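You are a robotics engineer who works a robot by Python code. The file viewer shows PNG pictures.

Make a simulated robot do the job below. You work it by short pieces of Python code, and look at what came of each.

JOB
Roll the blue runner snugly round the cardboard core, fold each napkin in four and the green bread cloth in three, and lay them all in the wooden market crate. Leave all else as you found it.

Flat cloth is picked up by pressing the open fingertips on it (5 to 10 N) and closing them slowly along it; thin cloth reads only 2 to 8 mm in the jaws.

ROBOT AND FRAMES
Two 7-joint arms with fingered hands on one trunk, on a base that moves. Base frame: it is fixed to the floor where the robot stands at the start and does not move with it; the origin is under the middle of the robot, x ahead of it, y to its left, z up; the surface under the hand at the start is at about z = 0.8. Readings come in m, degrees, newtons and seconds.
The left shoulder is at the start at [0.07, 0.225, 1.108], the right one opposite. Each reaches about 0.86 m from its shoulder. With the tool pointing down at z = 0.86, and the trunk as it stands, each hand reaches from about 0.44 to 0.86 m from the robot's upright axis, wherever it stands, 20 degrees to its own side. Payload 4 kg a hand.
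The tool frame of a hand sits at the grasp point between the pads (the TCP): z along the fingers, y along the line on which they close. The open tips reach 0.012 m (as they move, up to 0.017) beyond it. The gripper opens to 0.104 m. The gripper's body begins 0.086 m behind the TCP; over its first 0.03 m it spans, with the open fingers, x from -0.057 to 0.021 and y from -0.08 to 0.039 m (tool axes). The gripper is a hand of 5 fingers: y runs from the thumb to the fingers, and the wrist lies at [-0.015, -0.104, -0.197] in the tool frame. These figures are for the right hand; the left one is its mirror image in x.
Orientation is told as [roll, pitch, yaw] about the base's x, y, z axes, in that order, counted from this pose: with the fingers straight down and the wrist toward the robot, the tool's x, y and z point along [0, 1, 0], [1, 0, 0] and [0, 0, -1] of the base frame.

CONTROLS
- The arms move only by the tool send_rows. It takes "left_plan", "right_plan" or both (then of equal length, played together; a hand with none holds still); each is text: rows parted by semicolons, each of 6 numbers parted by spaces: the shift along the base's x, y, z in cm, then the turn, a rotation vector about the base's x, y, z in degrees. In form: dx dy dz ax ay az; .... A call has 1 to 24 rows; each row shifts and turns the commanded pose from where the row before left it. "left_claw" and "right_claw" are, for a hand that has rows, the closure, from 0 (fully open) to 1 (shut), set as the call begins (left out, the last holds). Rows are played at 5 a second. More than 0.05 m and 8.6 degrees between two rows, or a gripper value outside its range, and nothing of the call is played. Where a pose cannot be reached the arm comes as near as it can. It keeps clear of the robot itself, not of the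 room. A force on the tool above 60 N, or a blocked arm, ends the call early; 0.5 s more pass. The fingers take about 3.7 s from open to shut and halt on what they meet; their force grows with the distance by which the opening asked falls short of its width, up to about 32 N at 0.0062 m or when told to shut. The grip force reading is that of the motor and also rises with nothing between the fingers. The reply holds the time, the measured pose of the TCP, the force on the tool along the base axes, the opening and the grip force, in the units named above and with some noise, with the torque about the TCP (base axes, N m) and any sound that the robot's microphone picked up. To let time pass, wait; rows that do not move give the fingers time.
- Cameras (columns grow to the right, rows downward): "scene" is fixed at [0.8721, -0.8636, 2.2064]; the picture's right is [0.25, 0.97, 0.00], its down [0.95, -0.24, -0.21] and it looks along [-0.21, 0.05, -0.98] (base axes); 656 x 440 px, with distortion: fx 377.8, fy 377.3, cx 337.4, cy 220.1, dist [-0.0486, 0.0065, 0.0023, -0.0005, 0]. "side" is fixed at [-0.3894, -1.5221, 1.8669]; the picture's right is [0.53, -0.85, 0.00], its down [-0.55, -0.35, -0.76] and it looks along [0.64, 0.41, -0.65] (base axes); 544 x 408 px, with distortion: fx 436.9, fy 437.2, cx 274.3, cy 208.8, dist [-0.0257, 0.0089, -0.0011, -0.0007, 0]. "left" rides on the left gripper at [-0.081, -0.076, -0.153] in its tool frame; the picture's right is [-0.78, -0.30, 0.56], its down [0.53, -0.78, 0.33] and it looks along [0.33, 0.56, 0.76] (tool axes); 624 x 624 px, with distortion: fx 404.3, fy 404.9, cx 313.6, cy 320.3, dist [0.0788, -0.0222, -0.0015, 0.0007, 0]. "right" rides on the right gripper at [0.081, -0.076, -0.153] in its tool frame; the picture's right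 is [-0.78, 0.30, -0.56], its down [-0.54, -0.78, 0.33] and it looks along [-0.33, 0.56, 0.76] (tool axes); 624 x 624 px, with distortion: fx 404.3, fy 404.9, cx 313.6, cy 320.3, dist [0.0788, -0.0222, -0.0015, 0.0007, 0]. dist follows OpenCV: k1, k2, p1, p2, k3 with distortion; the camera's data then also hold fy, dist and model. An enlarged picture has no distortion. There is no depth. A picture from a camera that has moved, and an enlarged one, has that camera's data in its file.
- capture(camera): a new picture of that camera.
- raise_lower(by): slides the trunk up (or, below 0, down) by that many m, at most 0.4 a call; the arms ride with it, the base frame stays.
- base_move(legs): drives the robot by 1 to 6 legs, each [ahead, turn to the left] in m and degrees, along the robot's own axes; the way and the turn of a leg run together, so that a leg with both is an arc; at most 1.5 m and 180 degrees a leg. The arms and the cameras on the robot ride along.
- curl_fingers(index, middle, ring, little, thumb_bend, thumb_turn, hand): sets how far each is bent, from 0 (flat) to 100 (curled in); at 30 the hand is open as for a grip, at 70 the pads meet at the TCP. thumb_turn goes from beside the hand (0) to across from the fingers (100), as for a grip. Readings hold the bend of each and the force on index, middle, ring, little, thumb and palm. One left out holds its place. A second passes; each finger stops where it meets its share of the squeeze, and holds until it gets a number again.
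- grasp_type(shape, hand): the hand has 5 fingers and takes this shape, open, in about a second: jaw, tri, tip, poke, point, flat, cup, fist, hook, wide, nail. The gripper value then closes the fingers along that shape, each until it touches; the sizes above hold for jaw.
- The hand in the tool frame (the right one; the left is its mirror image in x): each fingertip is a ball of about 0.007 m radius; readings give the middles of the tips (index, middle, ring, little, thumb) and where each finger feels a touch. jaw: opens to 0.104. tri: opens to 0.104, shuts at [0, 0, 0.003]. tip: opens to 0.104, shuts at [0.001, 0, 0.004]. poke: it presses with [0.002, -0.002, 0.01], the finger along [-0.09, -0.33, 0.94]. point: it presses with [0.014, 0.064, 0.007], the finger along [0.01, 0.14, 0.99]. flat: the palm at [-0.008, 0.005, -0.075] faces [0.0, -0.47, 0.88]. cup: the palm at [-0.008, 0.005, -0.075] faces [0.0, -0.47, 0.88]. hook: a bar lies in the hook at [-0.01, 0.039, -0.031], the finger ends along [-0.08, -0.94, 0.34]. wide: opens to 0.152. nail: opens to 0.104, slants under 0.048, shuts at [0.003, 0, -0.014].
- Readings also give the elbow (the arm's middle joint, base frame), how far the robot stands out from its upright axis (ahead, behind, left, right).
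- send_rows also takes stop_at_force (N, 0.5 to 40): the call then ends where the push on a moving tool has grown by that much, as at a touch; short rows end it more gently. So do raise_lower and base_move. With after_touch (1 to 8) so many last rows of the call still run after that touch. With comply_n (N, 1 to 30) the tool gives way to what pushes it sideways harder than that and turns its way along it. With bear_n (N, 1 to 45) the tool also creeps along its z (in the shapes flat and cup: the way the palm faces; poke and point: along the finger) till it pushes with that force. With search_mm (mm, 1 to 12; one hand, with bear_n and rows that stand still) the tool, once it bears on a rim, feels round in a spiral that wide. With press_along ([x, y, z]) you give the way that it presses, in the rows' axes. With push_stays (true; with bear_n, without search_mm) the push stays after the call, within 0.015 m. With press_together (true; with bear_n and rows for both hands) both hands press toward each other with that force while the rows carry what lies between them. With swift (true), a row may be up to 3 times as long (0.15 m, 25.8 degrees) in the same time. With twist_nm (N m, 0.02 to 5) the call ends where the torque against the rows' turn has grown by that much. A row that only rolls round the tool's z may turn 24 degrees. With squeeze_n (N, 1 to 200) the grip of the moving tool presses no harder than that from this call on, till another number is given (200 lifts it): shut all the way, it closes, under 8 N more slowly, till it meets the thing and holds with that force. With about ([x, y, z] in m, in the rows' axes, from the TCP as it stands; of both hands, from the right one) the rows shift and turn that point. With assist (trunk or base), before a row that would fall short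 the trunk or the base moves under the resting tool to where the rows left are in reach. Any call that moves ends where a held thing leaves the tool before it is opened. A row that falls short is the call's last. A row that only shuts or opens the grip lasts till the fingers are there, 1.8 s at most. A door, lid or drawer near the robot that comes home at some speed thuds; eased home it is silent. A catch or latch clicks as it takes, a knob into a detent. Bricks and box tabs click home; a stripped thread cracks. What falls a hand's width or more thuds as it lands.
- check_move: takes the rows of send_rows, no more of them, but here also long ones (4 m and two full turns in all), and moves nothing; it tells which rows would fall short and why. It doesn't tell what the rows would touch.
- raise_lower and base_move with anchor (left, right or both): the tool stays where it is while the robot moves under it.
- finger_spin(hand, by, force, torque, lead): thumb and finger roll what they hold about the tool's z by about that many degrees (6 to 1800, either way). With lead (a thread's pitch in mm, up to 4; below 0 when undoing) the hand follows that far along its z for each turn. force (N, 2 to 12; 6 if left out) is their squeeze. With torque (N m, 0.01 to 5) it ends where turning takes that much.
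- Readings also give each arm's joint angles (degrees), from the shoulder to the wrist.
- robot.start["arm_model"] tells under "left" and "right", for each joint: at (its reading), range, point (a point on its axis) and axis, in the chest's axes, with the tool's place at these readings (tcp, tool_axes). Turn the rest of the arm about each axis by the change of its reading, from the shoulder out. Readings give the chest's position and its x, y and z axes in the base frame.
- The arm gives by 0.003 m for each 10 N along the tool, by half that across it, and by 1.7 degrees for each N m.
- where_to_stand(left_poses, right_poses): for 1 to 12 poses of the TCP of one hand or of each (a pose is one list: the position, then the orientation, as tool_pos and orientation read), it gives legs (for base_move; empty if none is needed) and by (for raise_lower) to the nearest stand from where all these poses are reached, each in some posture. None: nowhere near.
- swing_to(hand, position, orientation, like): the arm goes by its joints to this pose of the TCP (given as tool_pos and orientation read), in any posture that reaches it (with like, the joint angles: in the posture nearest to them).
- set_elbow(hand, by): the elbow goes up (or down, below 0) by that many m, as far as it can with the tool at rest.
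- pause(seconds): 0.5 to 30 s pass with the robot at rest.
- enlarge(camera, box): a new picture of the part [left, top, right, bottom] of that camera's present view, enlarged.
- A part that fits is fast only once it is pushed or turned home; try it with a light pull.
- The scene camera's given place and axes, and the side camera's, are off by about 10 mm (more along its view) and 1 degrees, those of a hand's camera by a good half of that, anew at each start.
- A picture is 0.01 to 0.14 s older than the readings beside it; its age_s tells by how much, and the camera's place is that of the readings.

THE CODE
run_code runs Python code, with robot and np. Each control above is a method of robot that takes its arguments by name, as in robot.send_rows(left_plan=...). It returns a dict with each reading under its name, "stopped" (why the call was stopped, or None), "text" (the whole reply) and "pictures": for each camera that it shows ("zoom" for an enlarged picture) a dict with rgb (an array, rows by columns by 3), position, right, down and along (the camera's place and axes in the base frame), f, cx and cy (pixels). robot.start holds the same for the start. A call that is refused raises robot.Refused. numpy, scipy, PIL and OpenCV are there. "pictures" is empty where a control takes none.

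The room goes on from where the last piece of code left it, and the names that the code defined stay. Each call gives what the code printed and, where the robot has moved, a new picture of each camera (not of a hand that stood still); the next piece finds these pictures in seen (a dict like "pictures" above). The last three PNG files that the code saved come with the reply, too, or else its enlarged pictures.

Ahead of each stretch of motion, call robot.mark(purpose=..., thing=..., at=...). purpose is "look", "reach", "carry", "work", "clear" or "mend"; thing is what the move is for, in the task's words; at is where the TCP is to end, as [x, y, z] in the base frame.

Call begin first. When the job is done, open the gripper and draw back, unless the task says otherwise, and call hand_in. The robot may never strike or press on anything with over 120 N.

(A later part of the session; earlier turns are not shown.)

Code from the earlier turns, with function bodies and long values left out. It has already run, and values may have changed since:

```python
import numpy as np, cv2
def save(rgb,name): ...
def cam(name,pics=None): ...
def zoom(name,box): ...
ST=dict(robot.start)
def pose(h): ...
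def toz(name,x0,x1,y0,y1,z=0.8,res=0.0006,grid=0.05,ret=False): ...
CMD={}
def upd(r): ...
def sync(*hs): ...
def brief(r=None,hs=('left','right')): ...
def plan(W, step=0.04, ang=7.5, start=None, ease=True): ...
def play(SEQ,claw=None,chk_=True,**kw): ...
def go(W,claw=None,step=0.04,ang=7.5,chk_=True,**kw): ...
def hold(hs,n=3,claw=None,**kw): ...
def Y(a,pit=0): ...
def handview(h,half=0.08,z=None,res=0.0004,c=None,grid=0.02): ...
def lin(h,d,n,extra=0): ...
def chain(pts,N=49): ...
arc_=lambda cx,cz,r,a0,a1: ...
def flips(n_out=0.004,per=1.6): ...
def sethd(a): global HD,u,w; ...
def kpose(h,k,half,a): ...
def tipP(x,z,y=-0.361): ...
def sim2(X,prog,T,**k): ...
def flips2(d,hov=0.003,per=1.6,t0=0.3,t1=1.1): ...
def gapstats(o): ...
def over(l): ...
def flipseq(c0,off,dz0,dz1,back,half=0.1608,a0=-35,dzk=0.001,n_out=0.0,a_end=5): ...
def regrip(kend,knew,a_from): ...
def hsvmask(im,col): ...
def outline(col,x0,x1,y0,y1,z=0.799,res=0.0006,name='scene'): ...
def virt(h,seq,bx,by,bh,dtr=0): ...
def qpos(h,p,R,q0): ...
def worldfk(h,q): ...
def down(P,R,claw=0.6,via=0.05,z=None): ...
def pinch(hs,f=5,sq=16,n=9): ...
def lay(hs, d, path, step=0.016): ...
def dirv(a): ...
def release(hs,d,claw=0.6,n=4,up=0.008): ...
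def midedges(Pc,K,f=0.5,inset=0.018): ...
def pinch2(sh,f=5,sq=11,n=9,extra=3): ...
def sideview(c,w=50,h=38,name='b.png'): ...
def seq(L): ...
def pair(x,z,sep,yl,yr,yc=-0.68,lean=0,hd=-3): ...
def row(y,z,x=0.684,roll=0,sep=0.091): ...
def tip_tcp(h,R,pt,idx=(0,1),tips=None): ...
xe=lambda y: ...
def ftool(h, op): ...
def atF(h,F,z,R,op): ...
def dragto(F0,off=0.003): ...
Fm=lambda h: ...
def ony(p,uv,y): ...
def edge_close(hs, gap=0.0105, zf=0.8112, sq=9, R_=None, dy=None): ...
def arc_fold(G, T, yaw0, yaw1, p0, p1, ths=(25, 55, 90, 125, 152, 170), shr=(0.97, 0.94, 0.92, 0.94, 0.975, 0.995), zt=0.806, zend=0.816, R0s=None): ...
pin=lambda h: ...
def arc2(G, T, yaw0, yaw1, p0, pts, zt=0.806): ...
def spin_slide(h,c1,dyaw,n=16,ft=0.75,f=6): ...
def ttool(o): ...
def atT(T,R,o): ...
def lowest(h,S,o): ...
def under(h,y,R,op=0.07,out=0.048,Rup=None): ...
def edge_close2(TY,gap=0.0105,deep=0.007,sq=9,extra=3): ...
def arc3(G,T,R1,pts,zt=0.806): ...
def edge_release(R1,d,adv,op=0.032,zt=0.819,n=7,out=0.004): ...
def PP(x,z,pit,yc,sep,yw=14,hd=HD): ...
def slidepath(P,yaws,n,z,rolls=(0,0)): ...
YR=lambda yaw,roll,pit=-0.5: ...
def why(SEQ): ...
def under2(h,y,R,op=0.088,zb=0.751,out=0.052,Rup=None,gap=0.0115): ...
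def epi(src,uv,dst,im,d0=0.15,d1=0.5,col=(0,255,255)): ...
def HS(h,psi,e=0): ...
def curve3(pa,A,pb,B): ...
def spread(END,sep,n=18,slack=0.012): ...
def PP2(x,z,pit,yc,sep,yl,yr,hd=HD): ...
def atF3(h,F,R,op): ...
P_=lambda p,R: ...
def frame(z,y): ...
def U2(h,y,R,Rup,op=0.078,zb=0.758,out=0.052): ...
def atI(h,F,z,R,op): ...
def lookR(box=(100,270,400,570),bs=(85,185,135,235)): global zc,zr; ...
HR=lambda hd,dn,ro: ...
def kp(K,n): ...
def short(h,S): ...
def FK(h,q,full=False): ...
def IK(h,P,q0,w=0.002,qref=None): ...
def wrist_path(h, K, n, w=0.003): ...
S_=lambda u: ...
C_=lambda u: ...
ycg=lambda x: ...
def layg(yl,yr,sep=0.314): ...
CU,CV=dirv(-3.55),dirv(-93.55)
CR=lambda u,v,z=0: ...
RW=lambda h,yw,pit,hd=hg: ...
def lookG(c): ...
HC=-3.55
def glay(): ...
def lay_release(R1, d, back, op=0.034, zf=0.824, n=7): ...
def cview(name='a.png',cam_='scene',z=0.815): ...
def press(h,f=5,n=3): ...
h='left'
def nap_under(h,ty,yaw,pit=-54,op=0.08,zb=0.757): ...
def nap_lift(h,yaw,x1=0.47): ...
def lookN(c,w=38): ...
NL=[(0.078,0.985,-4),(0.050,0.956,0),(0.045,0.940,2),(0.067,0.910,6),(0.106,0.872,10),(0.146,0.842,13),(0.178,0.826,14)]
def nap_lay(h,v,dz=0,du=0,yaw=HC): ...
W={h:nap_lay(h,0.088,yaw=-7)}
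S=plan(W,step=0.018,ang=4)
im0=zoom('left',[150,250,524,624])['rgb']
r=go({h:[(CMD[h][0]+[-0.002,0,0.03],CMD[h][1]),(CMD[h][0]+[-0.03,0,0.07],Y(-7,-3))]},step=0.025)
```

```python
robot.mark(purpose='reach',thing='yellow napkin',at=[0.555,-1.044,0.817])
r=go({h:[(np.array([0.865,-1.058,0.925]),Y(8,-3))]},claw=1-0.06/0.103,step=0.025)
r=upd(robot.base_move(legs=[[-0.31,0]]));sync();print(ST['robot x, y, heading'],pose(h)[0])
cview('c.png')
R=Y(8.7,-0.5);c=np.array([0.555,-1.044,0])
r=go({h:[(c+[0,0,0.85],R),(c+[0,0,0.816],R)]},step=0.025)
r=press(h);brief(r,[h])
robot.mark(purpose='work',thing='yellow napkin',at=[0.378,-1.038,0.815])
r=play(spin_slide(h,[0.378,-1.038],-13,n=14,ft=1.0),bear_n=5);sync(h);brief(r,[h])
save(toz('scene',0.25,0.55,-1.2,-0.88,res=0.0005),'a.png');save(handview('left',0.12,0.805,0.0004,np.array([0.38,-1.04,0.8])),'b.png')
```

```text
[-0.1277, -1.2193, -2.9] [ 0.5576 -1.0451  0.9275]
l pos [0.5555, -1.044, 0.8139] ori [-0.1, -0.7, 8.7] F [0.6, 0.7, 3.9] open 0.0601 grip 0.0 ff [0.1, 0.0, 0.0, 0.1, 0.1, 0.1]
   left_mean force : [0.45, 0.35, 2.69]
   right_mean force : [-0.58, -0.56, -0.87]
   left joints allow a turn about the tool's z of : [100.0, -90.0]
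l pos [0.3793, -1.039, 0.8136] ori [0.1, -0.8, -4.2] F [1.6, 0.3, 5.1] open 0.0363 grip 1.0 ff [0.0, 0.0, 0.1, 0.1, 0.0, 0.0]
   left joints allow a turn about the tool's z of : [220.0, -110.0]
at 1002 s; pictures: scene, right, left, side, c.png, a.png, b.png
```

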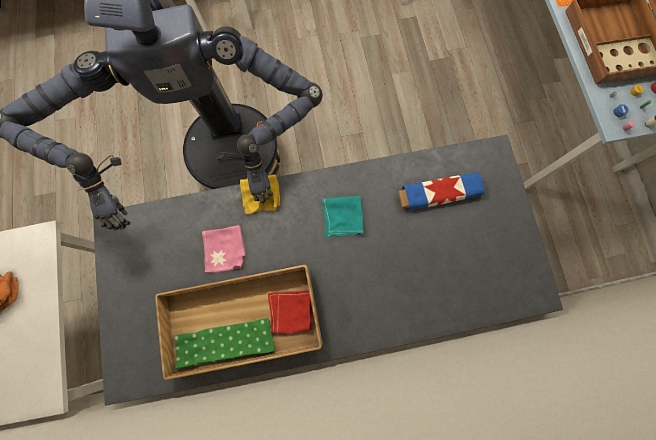

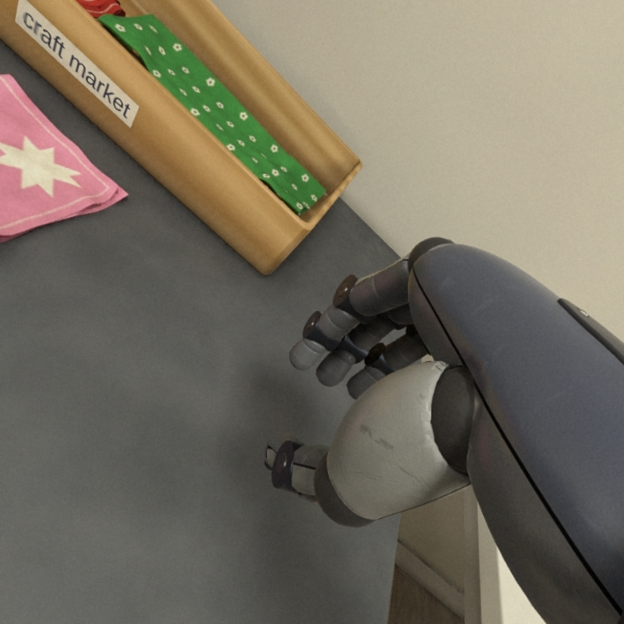

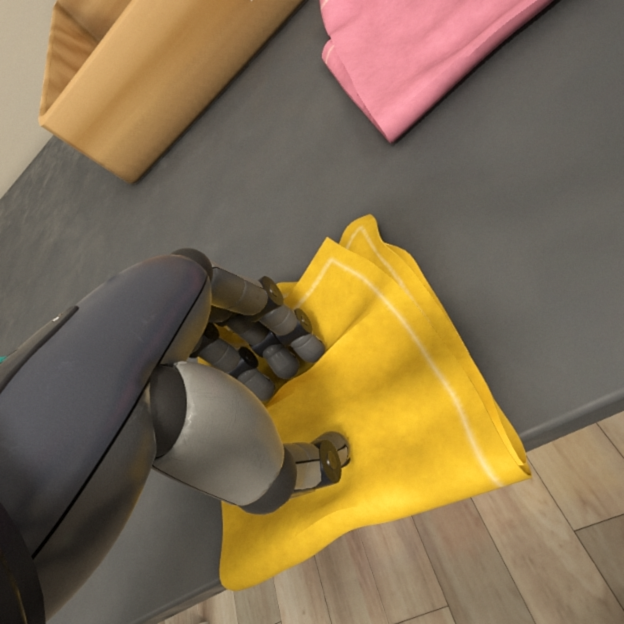

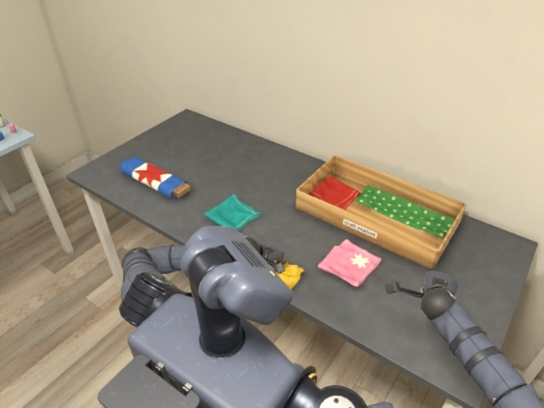

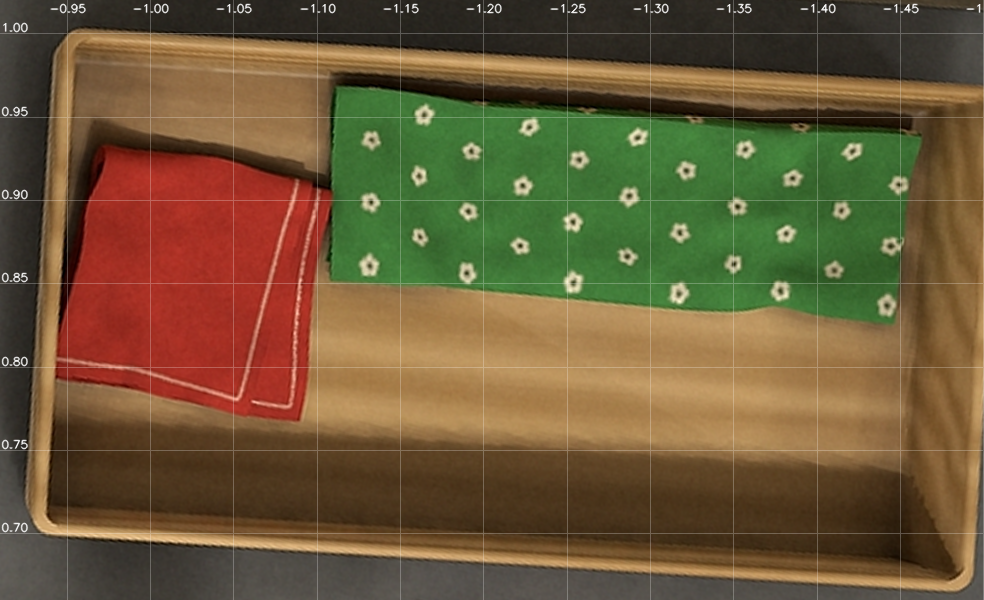

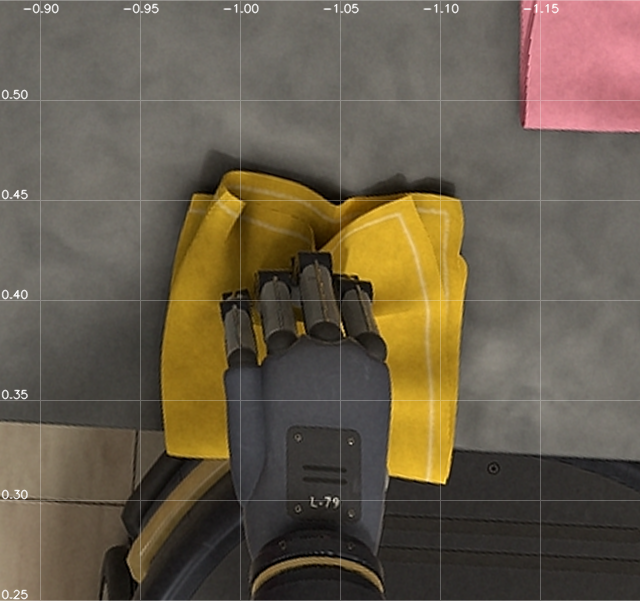

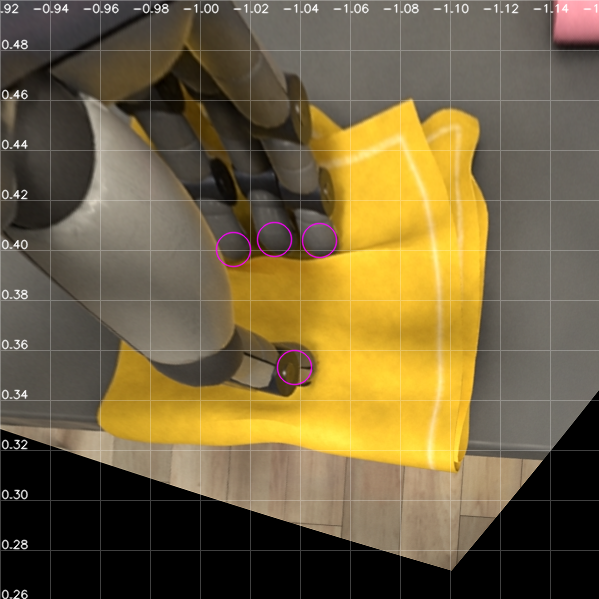

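```python
robot.mark(purpose='mend',thing='yellow napkin',at=[0.378,-1.038,0.815])
r=hold([h],5,claw=1-0.064/0.103,bear_n=3.5);sync(h);brief(r,[h])
save(toz('scene',0.25,0.55,-1.2,-0.88,res=0.0005),'a.png');save(handview('left',0.12,0.805,0.0004,np.array([0.38,-1.04,0.8])),'b.png')
```

```text
l pos [0.379, -1.0391, 0.8134] ori [0.1, -0.7, -4.2] F [0.8, 0.1, 3.2] open 0.0469 grip 1.6 ff [0.0, 0.0, 0.0, 0.0, 0.0, 0.0]
   left_mean force : [0.92, 0.47, 4.32]
   right_mean force : [-0.57, -0.62, -0.91]
   left joints allow a turn about the tool's z of : [220.0, -110.0]
at 1004 s; pictures: scene, left, side, a.png, b.png
```

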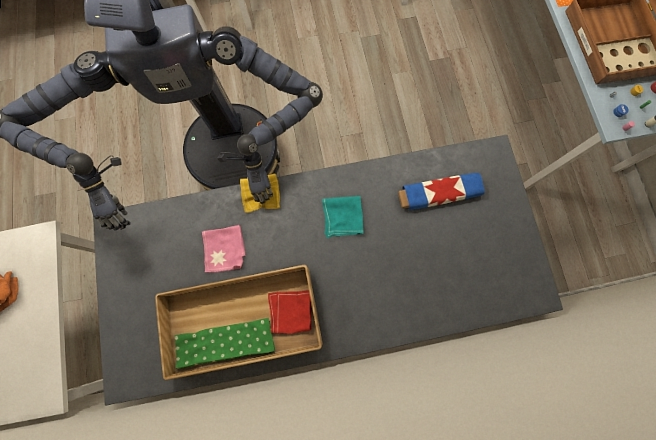

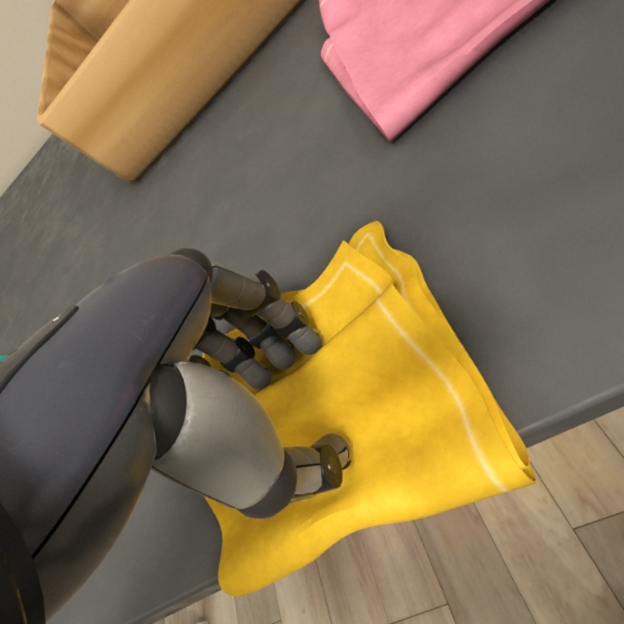

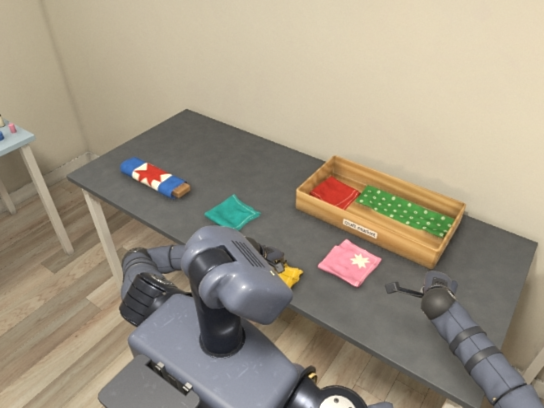

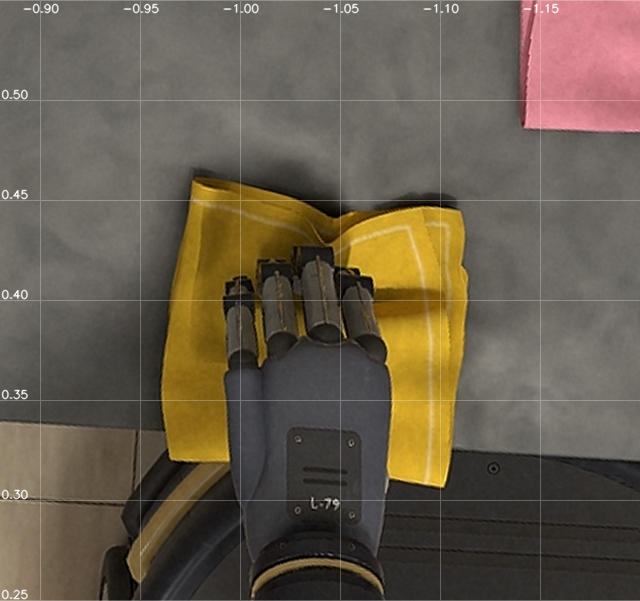

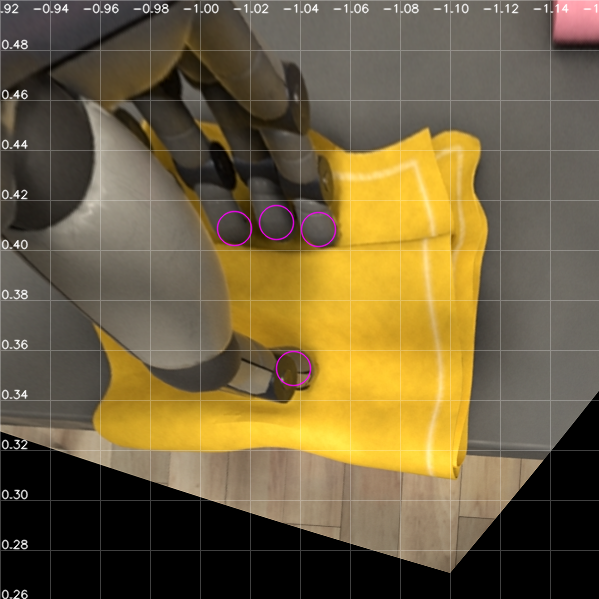

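```python
r=hold([h],5,claw=1-0.075/0.103,bear_n=2.0);sync(h);brief(r,[h]);print(ST['left_fingertips'])
save(toz('scene',0.25,0.55,-1.2,-0.88,res=0.0005),'a.png');save(handview('left',0.12,0.805,0.0004,np.array([0.38,-1.04,0.8])),'b.png')
```

```text
l pos [0.3785, -1.0382, 0.8137] ori [0.2, -0.5, -4.2] F [1.3, 0.4, 2.3] open 0.0581 grip 1.1 ff [0.0, 0.0, 0.0, 0.0, 0.0, 0.0]
   left_mean force : [0.53, 0.4, 2.67]
   right_mean force : [-0.55, -0.67, -0.94]
   left joints allow a turn about the tool's z of : [220.0, -110.0]
[[-0.0061, 0.0376, 0.0037], [0.0112, 0.0355, 0.0042], [0.0275, 0.0323, -0.0001], [0.0438, 0.0324, -0.0118], [-0.0004, -0.0365, 0.0037]]
at 1006 s; pictures: scene, left, side, a.png, b.png
```

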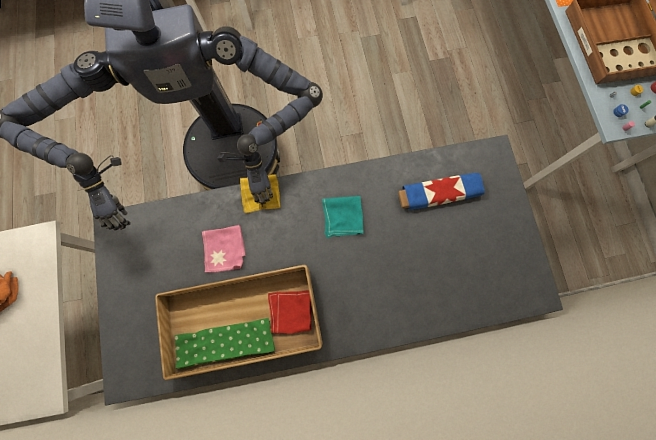

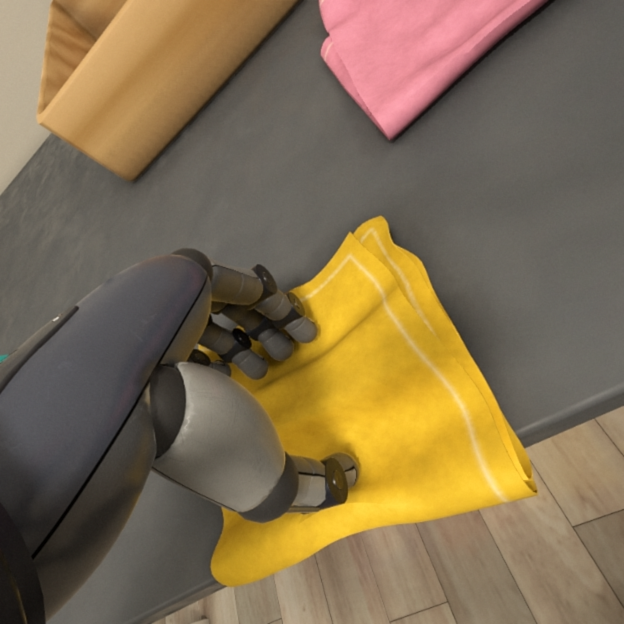

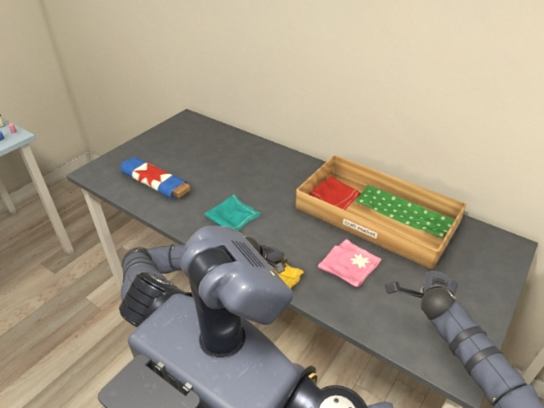

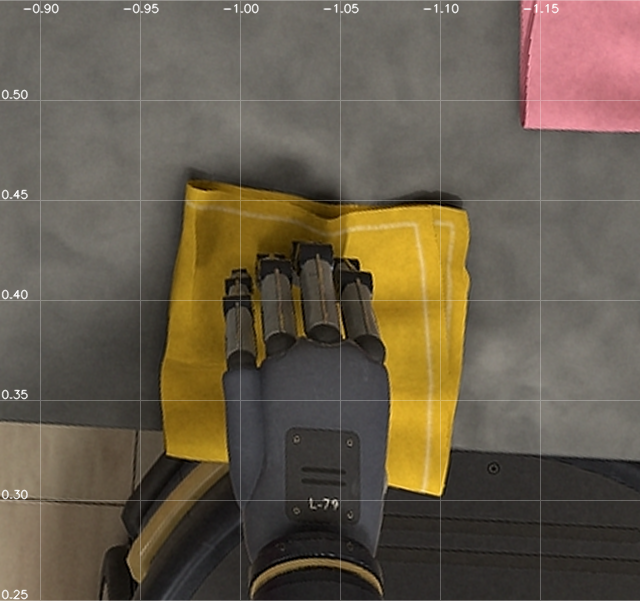

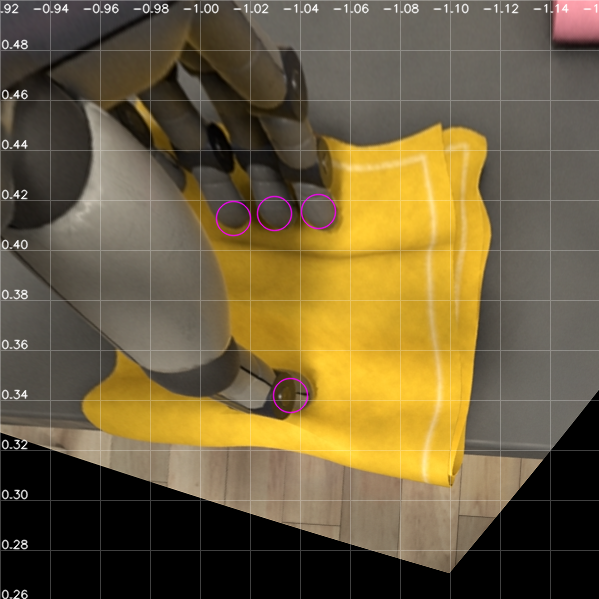

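```python
robot.mark(purpose='work',thing='yellow napkin',at=[0.369,-1.038,0.815])
r=play({h:lin(h,[-0.008,0,0],2,1)},bear_n=3.5,chk_=False);sync(h);brief(r,[h])
ty=-1.036;W={h:nap_under(h,ty,-7)};S=plan(W,step=0.024,ang=6.5)
robot.mark(purpose='reach',thing='yellow napkin',at=[0.325,ty,0.815])
r=play({h:S[h][:2]},chk_=False);
if r['stopped']: S=plan({h:nap_under(h,ty,-7)[1:]},step=0.024,ang=6.5);S={h:[None]*2+S[h]}
r=play({h:S[h][2:]},claw=1-0.08/0.103);brief(r,[h])
save(zoom('left',[200,260,520,580])['rgb'],'b.png');save(toz('scene',0.25,0.55,-1.2,-0.88,res=0.0005),'a.png')
```

```text
l pos [0.371, -1.0386, 0.8136] ori [0.2, -0.6, -4.2] F [1.5, 0.9, 4.0] open 0.0554 grip 0.6 ff [0.1, 0.0, 0.1, 0.1, 0.0, 0.0]
   left joints allow a turn about the tool's z of : [230.0, -100.0]
l pos [0.3436, -1.0384, 0.7965] ori [0.1, -53.9, -7.2] F [0.1, -1.3, 2.9] open 0.0815 grip 0.1 ff [0.1, 0.0, 0.0, 0.0, 0.1, 0.0]
   left joints allow a turn about the tool's z of : [80.0, -140.0]
at 1010 s; pictures: scene, left, side, b.png, a.png
```

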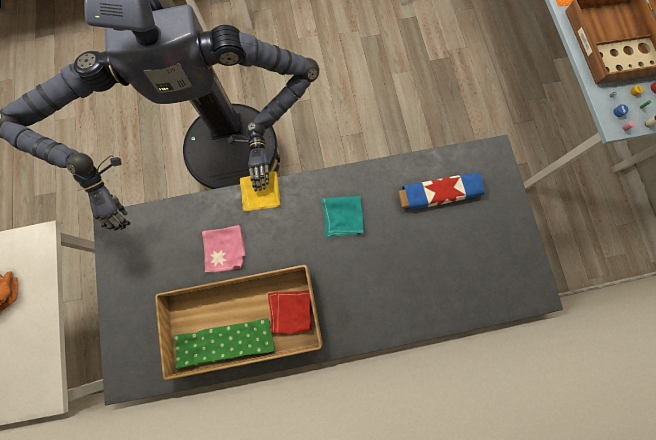

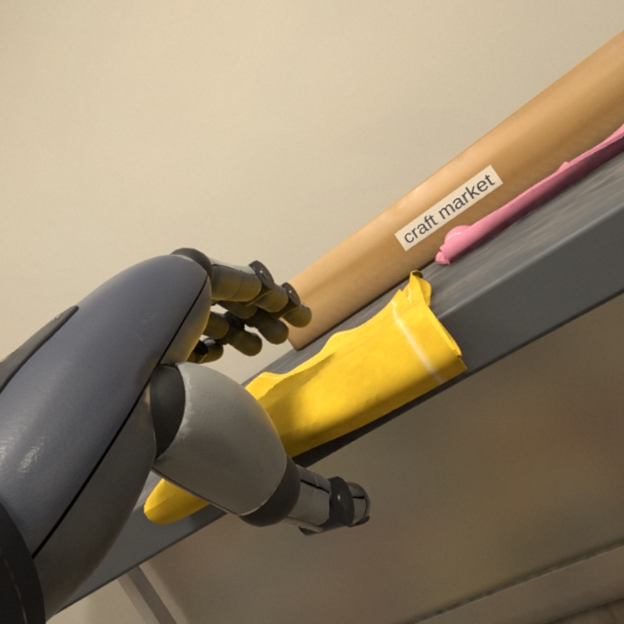

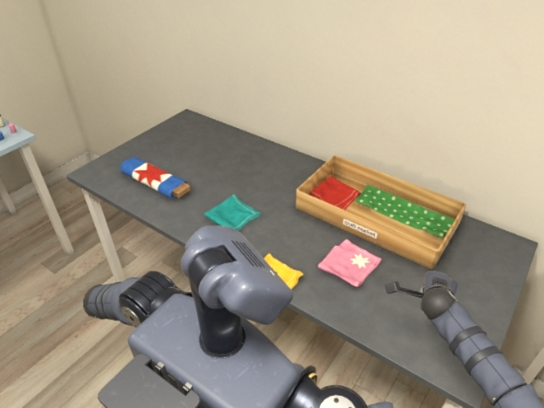

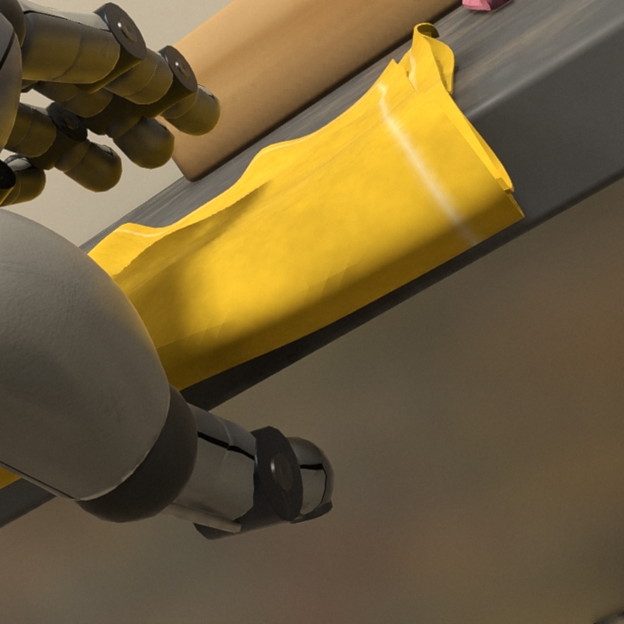

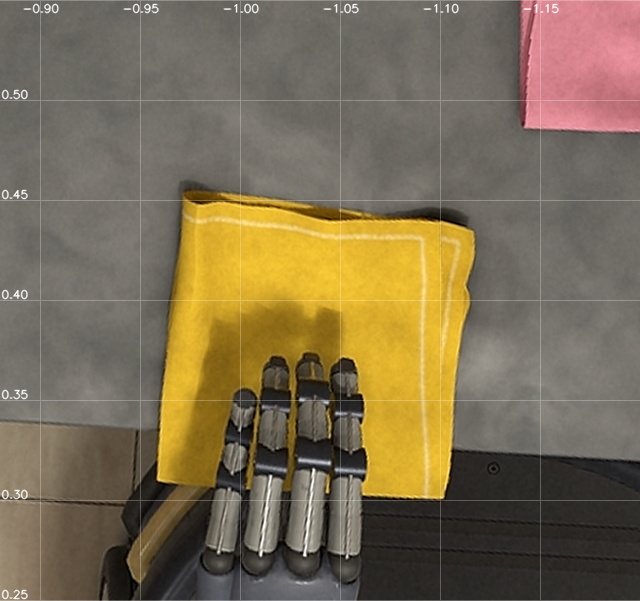

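```python
r=edge_close2({h:ty},gap=0.0098,deep=0.001,sq=10,extra=3)
robot.mark(purpose='carry',thing='yellow napkin',at=CR(0.178,0.09,0.834).tolist())
r=go({h:nap_lift(h,-4)},step=0.025);brief(r,[h]);print(ST[h+'_fingertips']);lookN(pin(h)-[0,0,0.06])
if not r['stopped']:
    r=upd(robot.base_move(legs=[[0.30,0]]));sync();print(ST['robot x, y, heading'],pin(h))
```

```text
left open 0.0 grip 9.4 F [1.0, -2.0, 2.4] tips [[-0.0088, 0.0017, 0.0042], [0.01, 0.0024, 0.005], [-0.0004, -0.0125, 0.0042]] [0.0, 0.0, 0.1, 0.1, 0.1, 0.0]
l pos [0.4715, -1.0432, 1.0481] ori [-0.1, -8.0, -4.1] F [0.6, -0.3, -0.3] open 0.0 grip 10.2 ff [0.1, 0.0, 0.0, 0.0, 0.0, 0.0]
   left joints allow a turn about the tool's z of : [190.0, -150.0]
[[-0.0088, 0.0017, 0.0042], [0.0104, 0.0023, 0.0036], [0.0269, -0.0001, 0.0015], [0.0433, 0.0435, -0.0119], [-0.0005, -0.0123, 0.0042]]
[0.1626, -1.2323, -2.8] [ 0.7659 -1.0565  1.0426]
at 1020 s; pictures: scene, right, left, side, a.png
```

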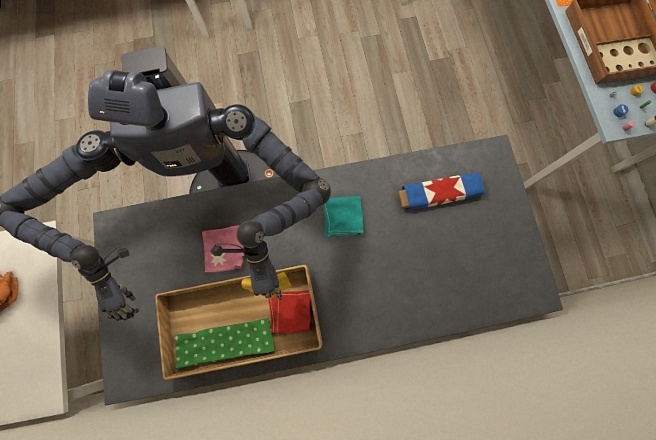

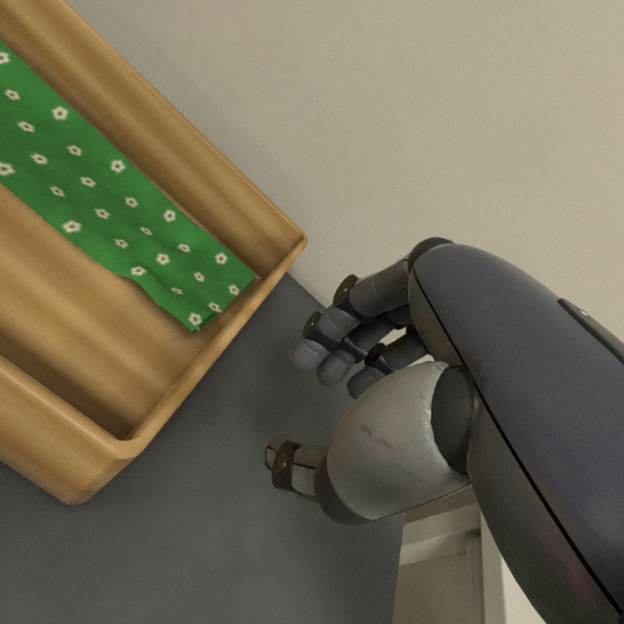

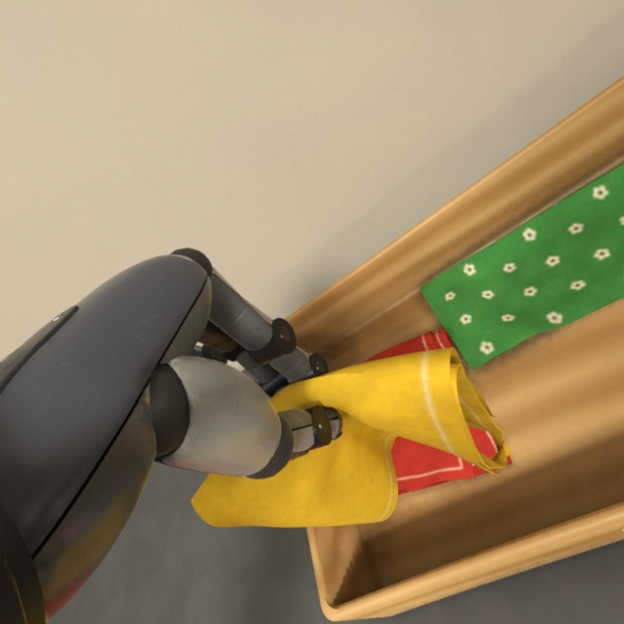

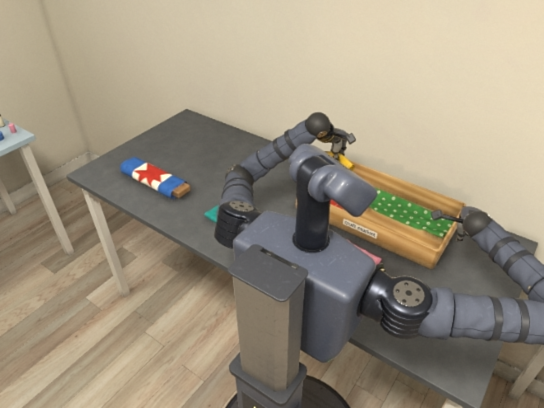

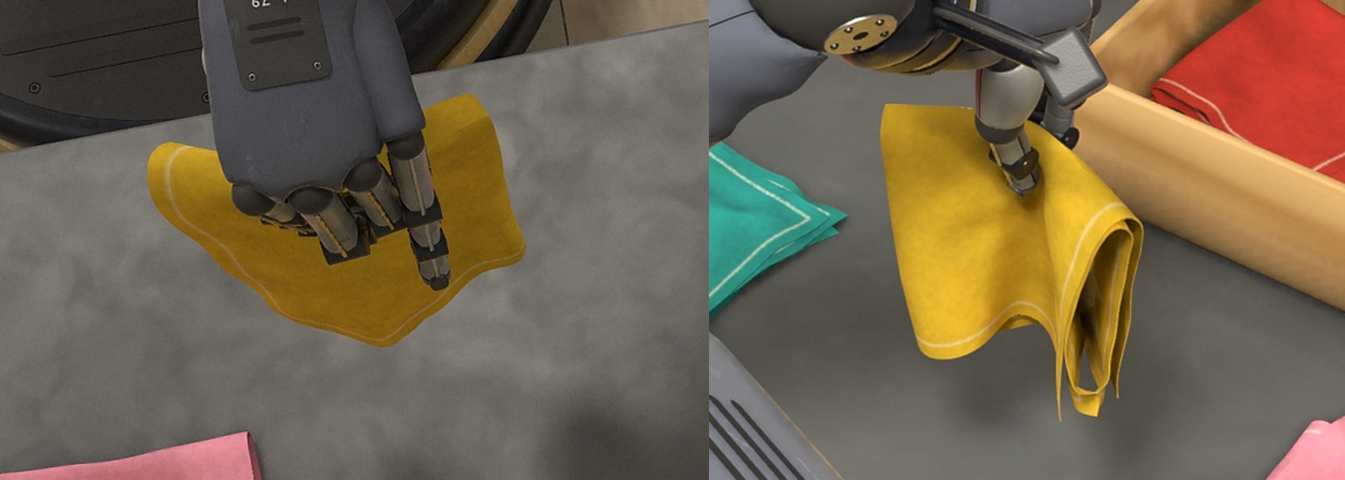

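```python
NL=[(0.066,0.985,-4),(0.042,0.950,0),(0.038,0.930,2),(0.060,0.903,6),(0.098,0.870,10),(0.136,0.846,13),(0.168,0.834,14)]
W={h:nap_lay(h,0.09,yaw=-2)};S=plan(W,step=0.018,ang=4);print(len(S[h]),why(S))
r=play(S);brief(r,[h]);print(pin(h))
lookN(CR(0.12,0.088,0.82),45);save(zoom('left',[150,250,524,624])['rgb'],'b.png')
```

```text
18 ok
l pos [0.882, -1.0357, 0.8384] ori [0.0, 13.8, -2.2] F [-0.1, 0.2, -0.2] open 0.0 grip 9.8 ff [0.0, 0.0, 0.0, 0.0, 0.0, 0.0]
   left joints allow a turn about the tool's z of : [50.0, -60.0]
[ 0.8791 -1.0356  0.835 ]
at 1026 s; pictures: scene, left, side, a.png, b.png
```

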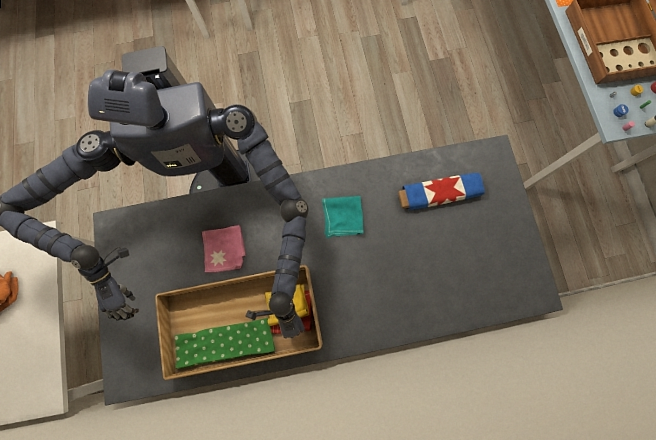

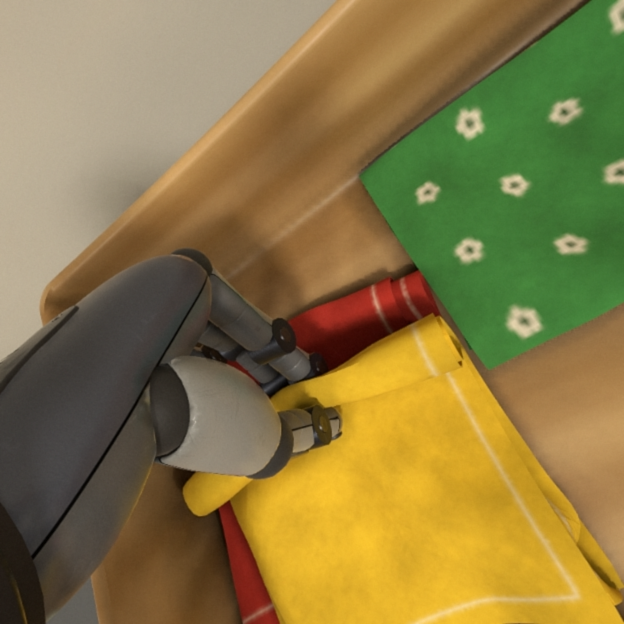

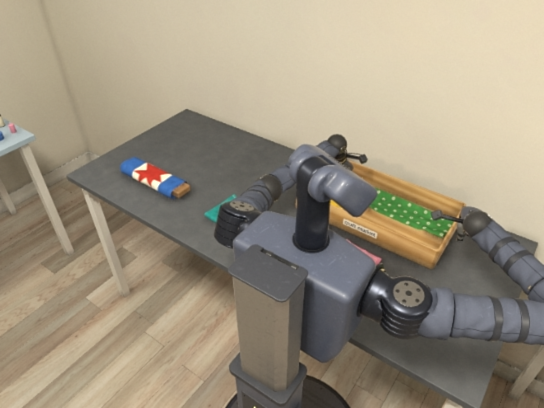

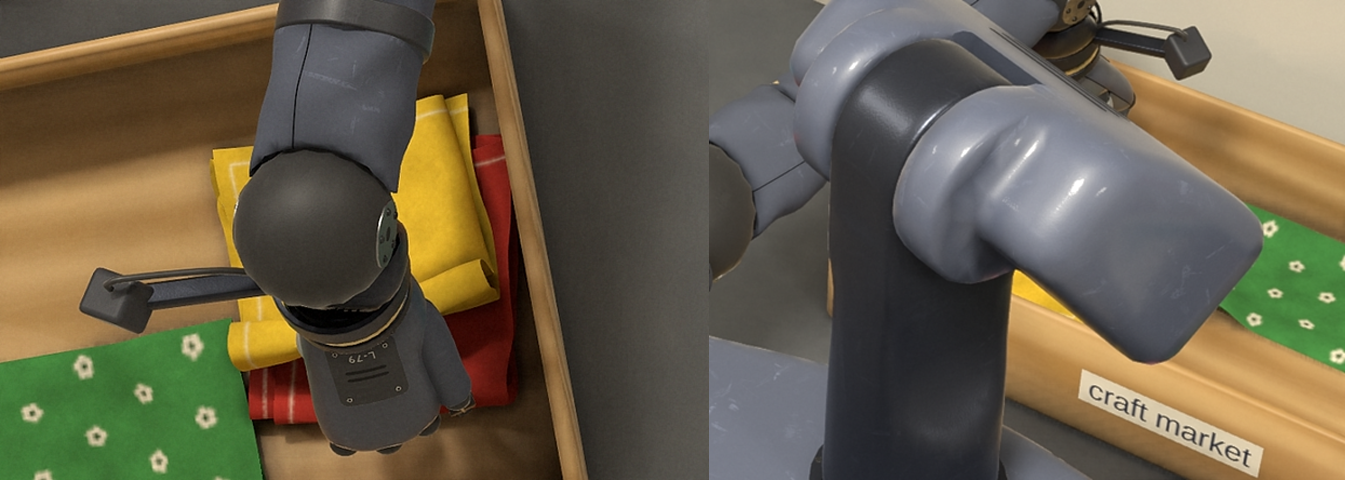

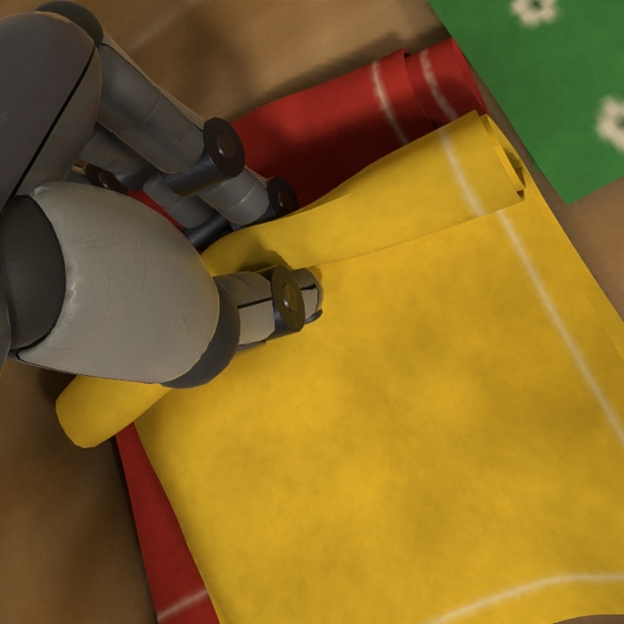

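```python
robot.mark(purpose='clear',thing='yellow napkin',at=CR(0.19,0.09,0.90).tolist())
r=edge_release({h:Y(-3,1)},CU,{h:0.035},op=0.024,zt=0.832,n=7,out=0.0);brief(r,[h])
im0=zoom('left',[150,250,524,624])['rgb']
r=go({h:[(CMD[h][0]+[-0.002,0,0.03],CMD[h][1]),(CMD[h][0]+[-0.03,-0.01,0.07],Y(-5,-3))]},step=0.025)
save(np.hstack([im0,cam('left')['rgb']]),'b.png');lookN(CR(0.12,0.088,0.82),45)
save(toz('scene',0.42,0.70,-1.36,-1.08,res=0.0004),'c.png')
```

```text
l pos [0.9282, -1.0382, 0.8358] ori [-0.1, 1.2, -3.2] F [0.1, 0.9, -0.7] open 0.0238 grip 0.0 ff [0.1, 0.0, 0.0, 0.0, 0.1, 0.0]
   left joints allow a turn about the tool's z of : [40.0, -60.0]
at 1030 s; pictures: scene, left, side, b.png, a.png, c.png
```

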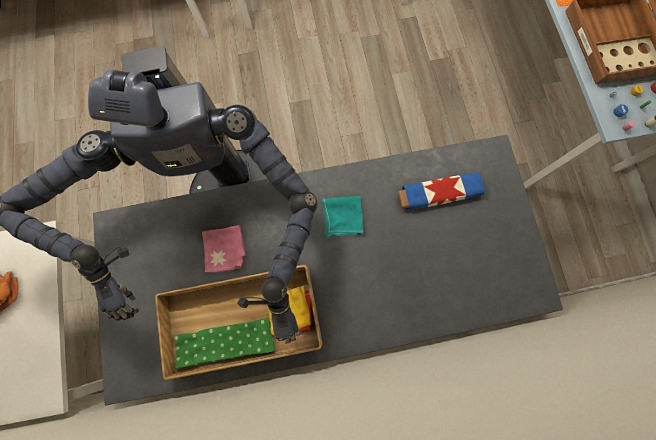

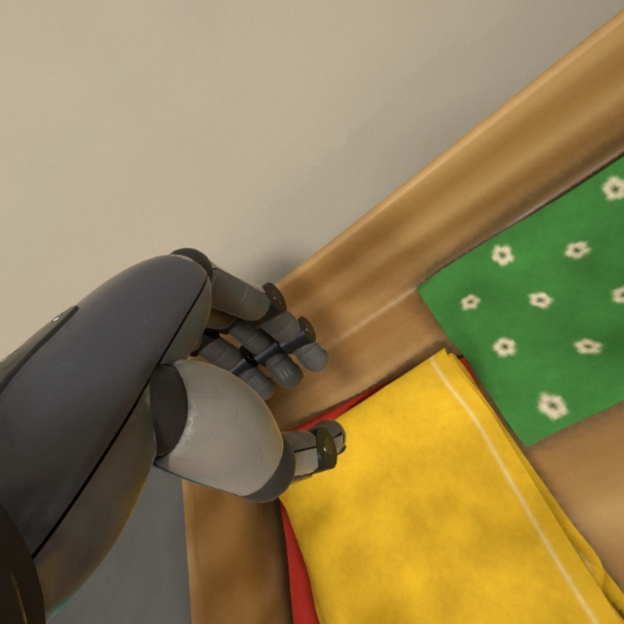

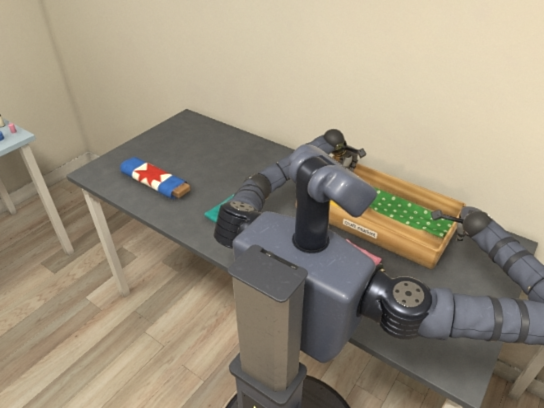

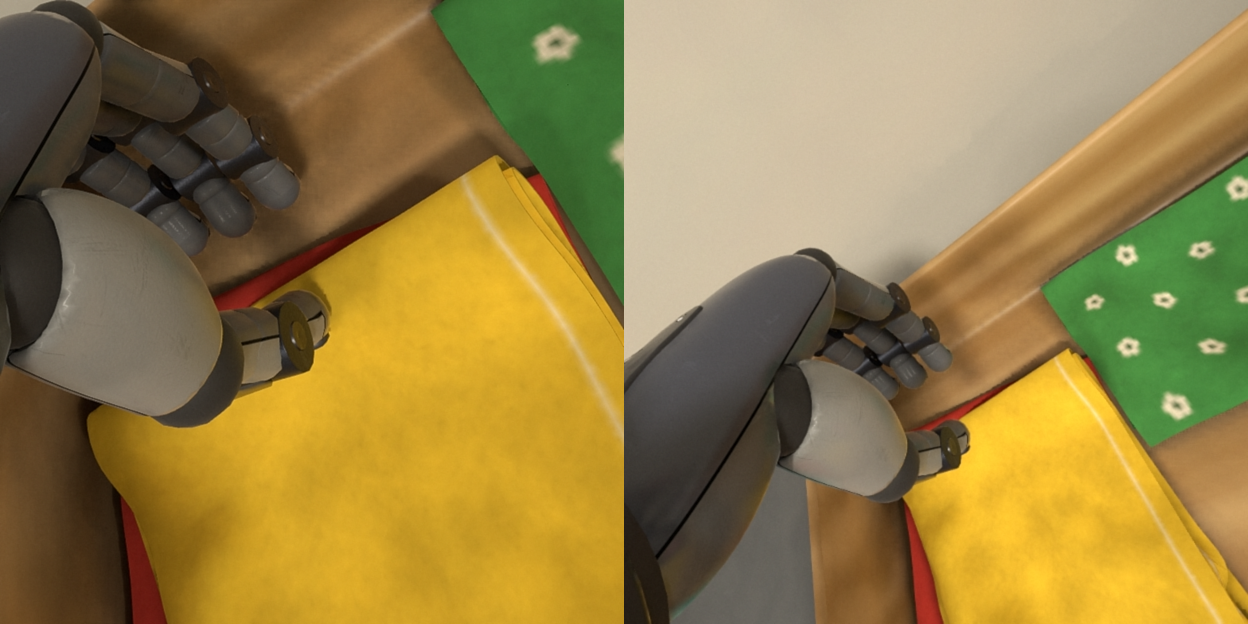

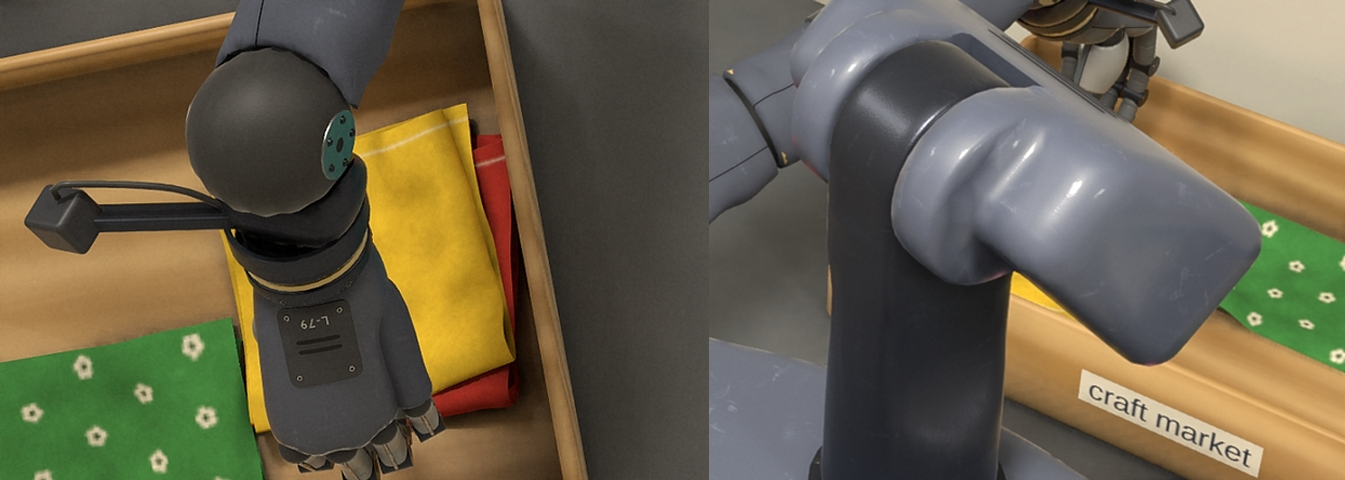

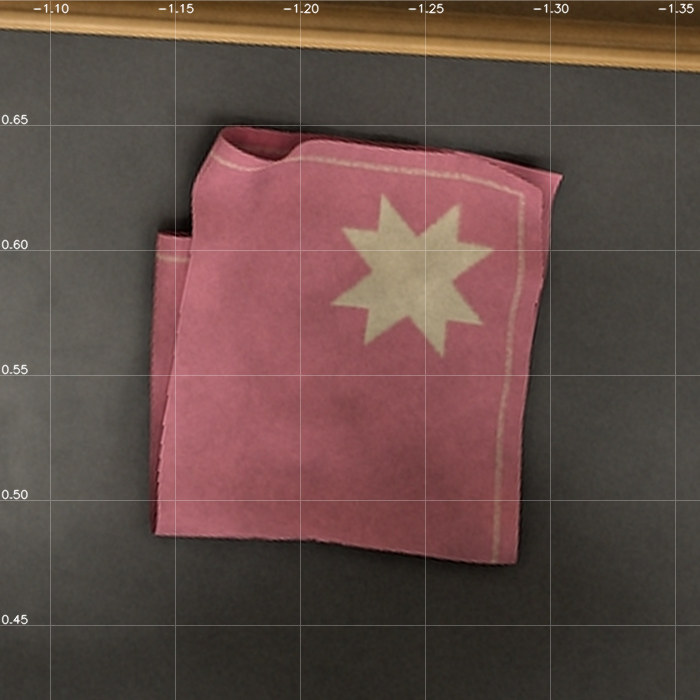

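```python
robot.mark(purpose='reach',thing='pink napkin',at=[0.56,-1.165,0.85])
r=go({h:[(np.array([0.862,-1.17,0.925]),Y(12,-3))]},claw=1-0.064/0.103,step=0.035)
r=upd(robot.base_move(legs=[[-0.30,0]]));sync();print(ST['robot x, y, heading'],pose(h)[0])
cview('c.png')
save(np.hstack([zoom('right',[0,40,220,260])['rgb'],cam('left')['rgb']]),'a.png')
save(toz('side',0.42,0.70,-1.36,-1.08,res=0.0004),'b.png')
```

```text
[-0.1344, -1.2195, -3.0] [ 0.5614 -1.1561  0.9241]
at 1033 s; pictures: scene, right, left, side, c.png, a.png, b.png
```

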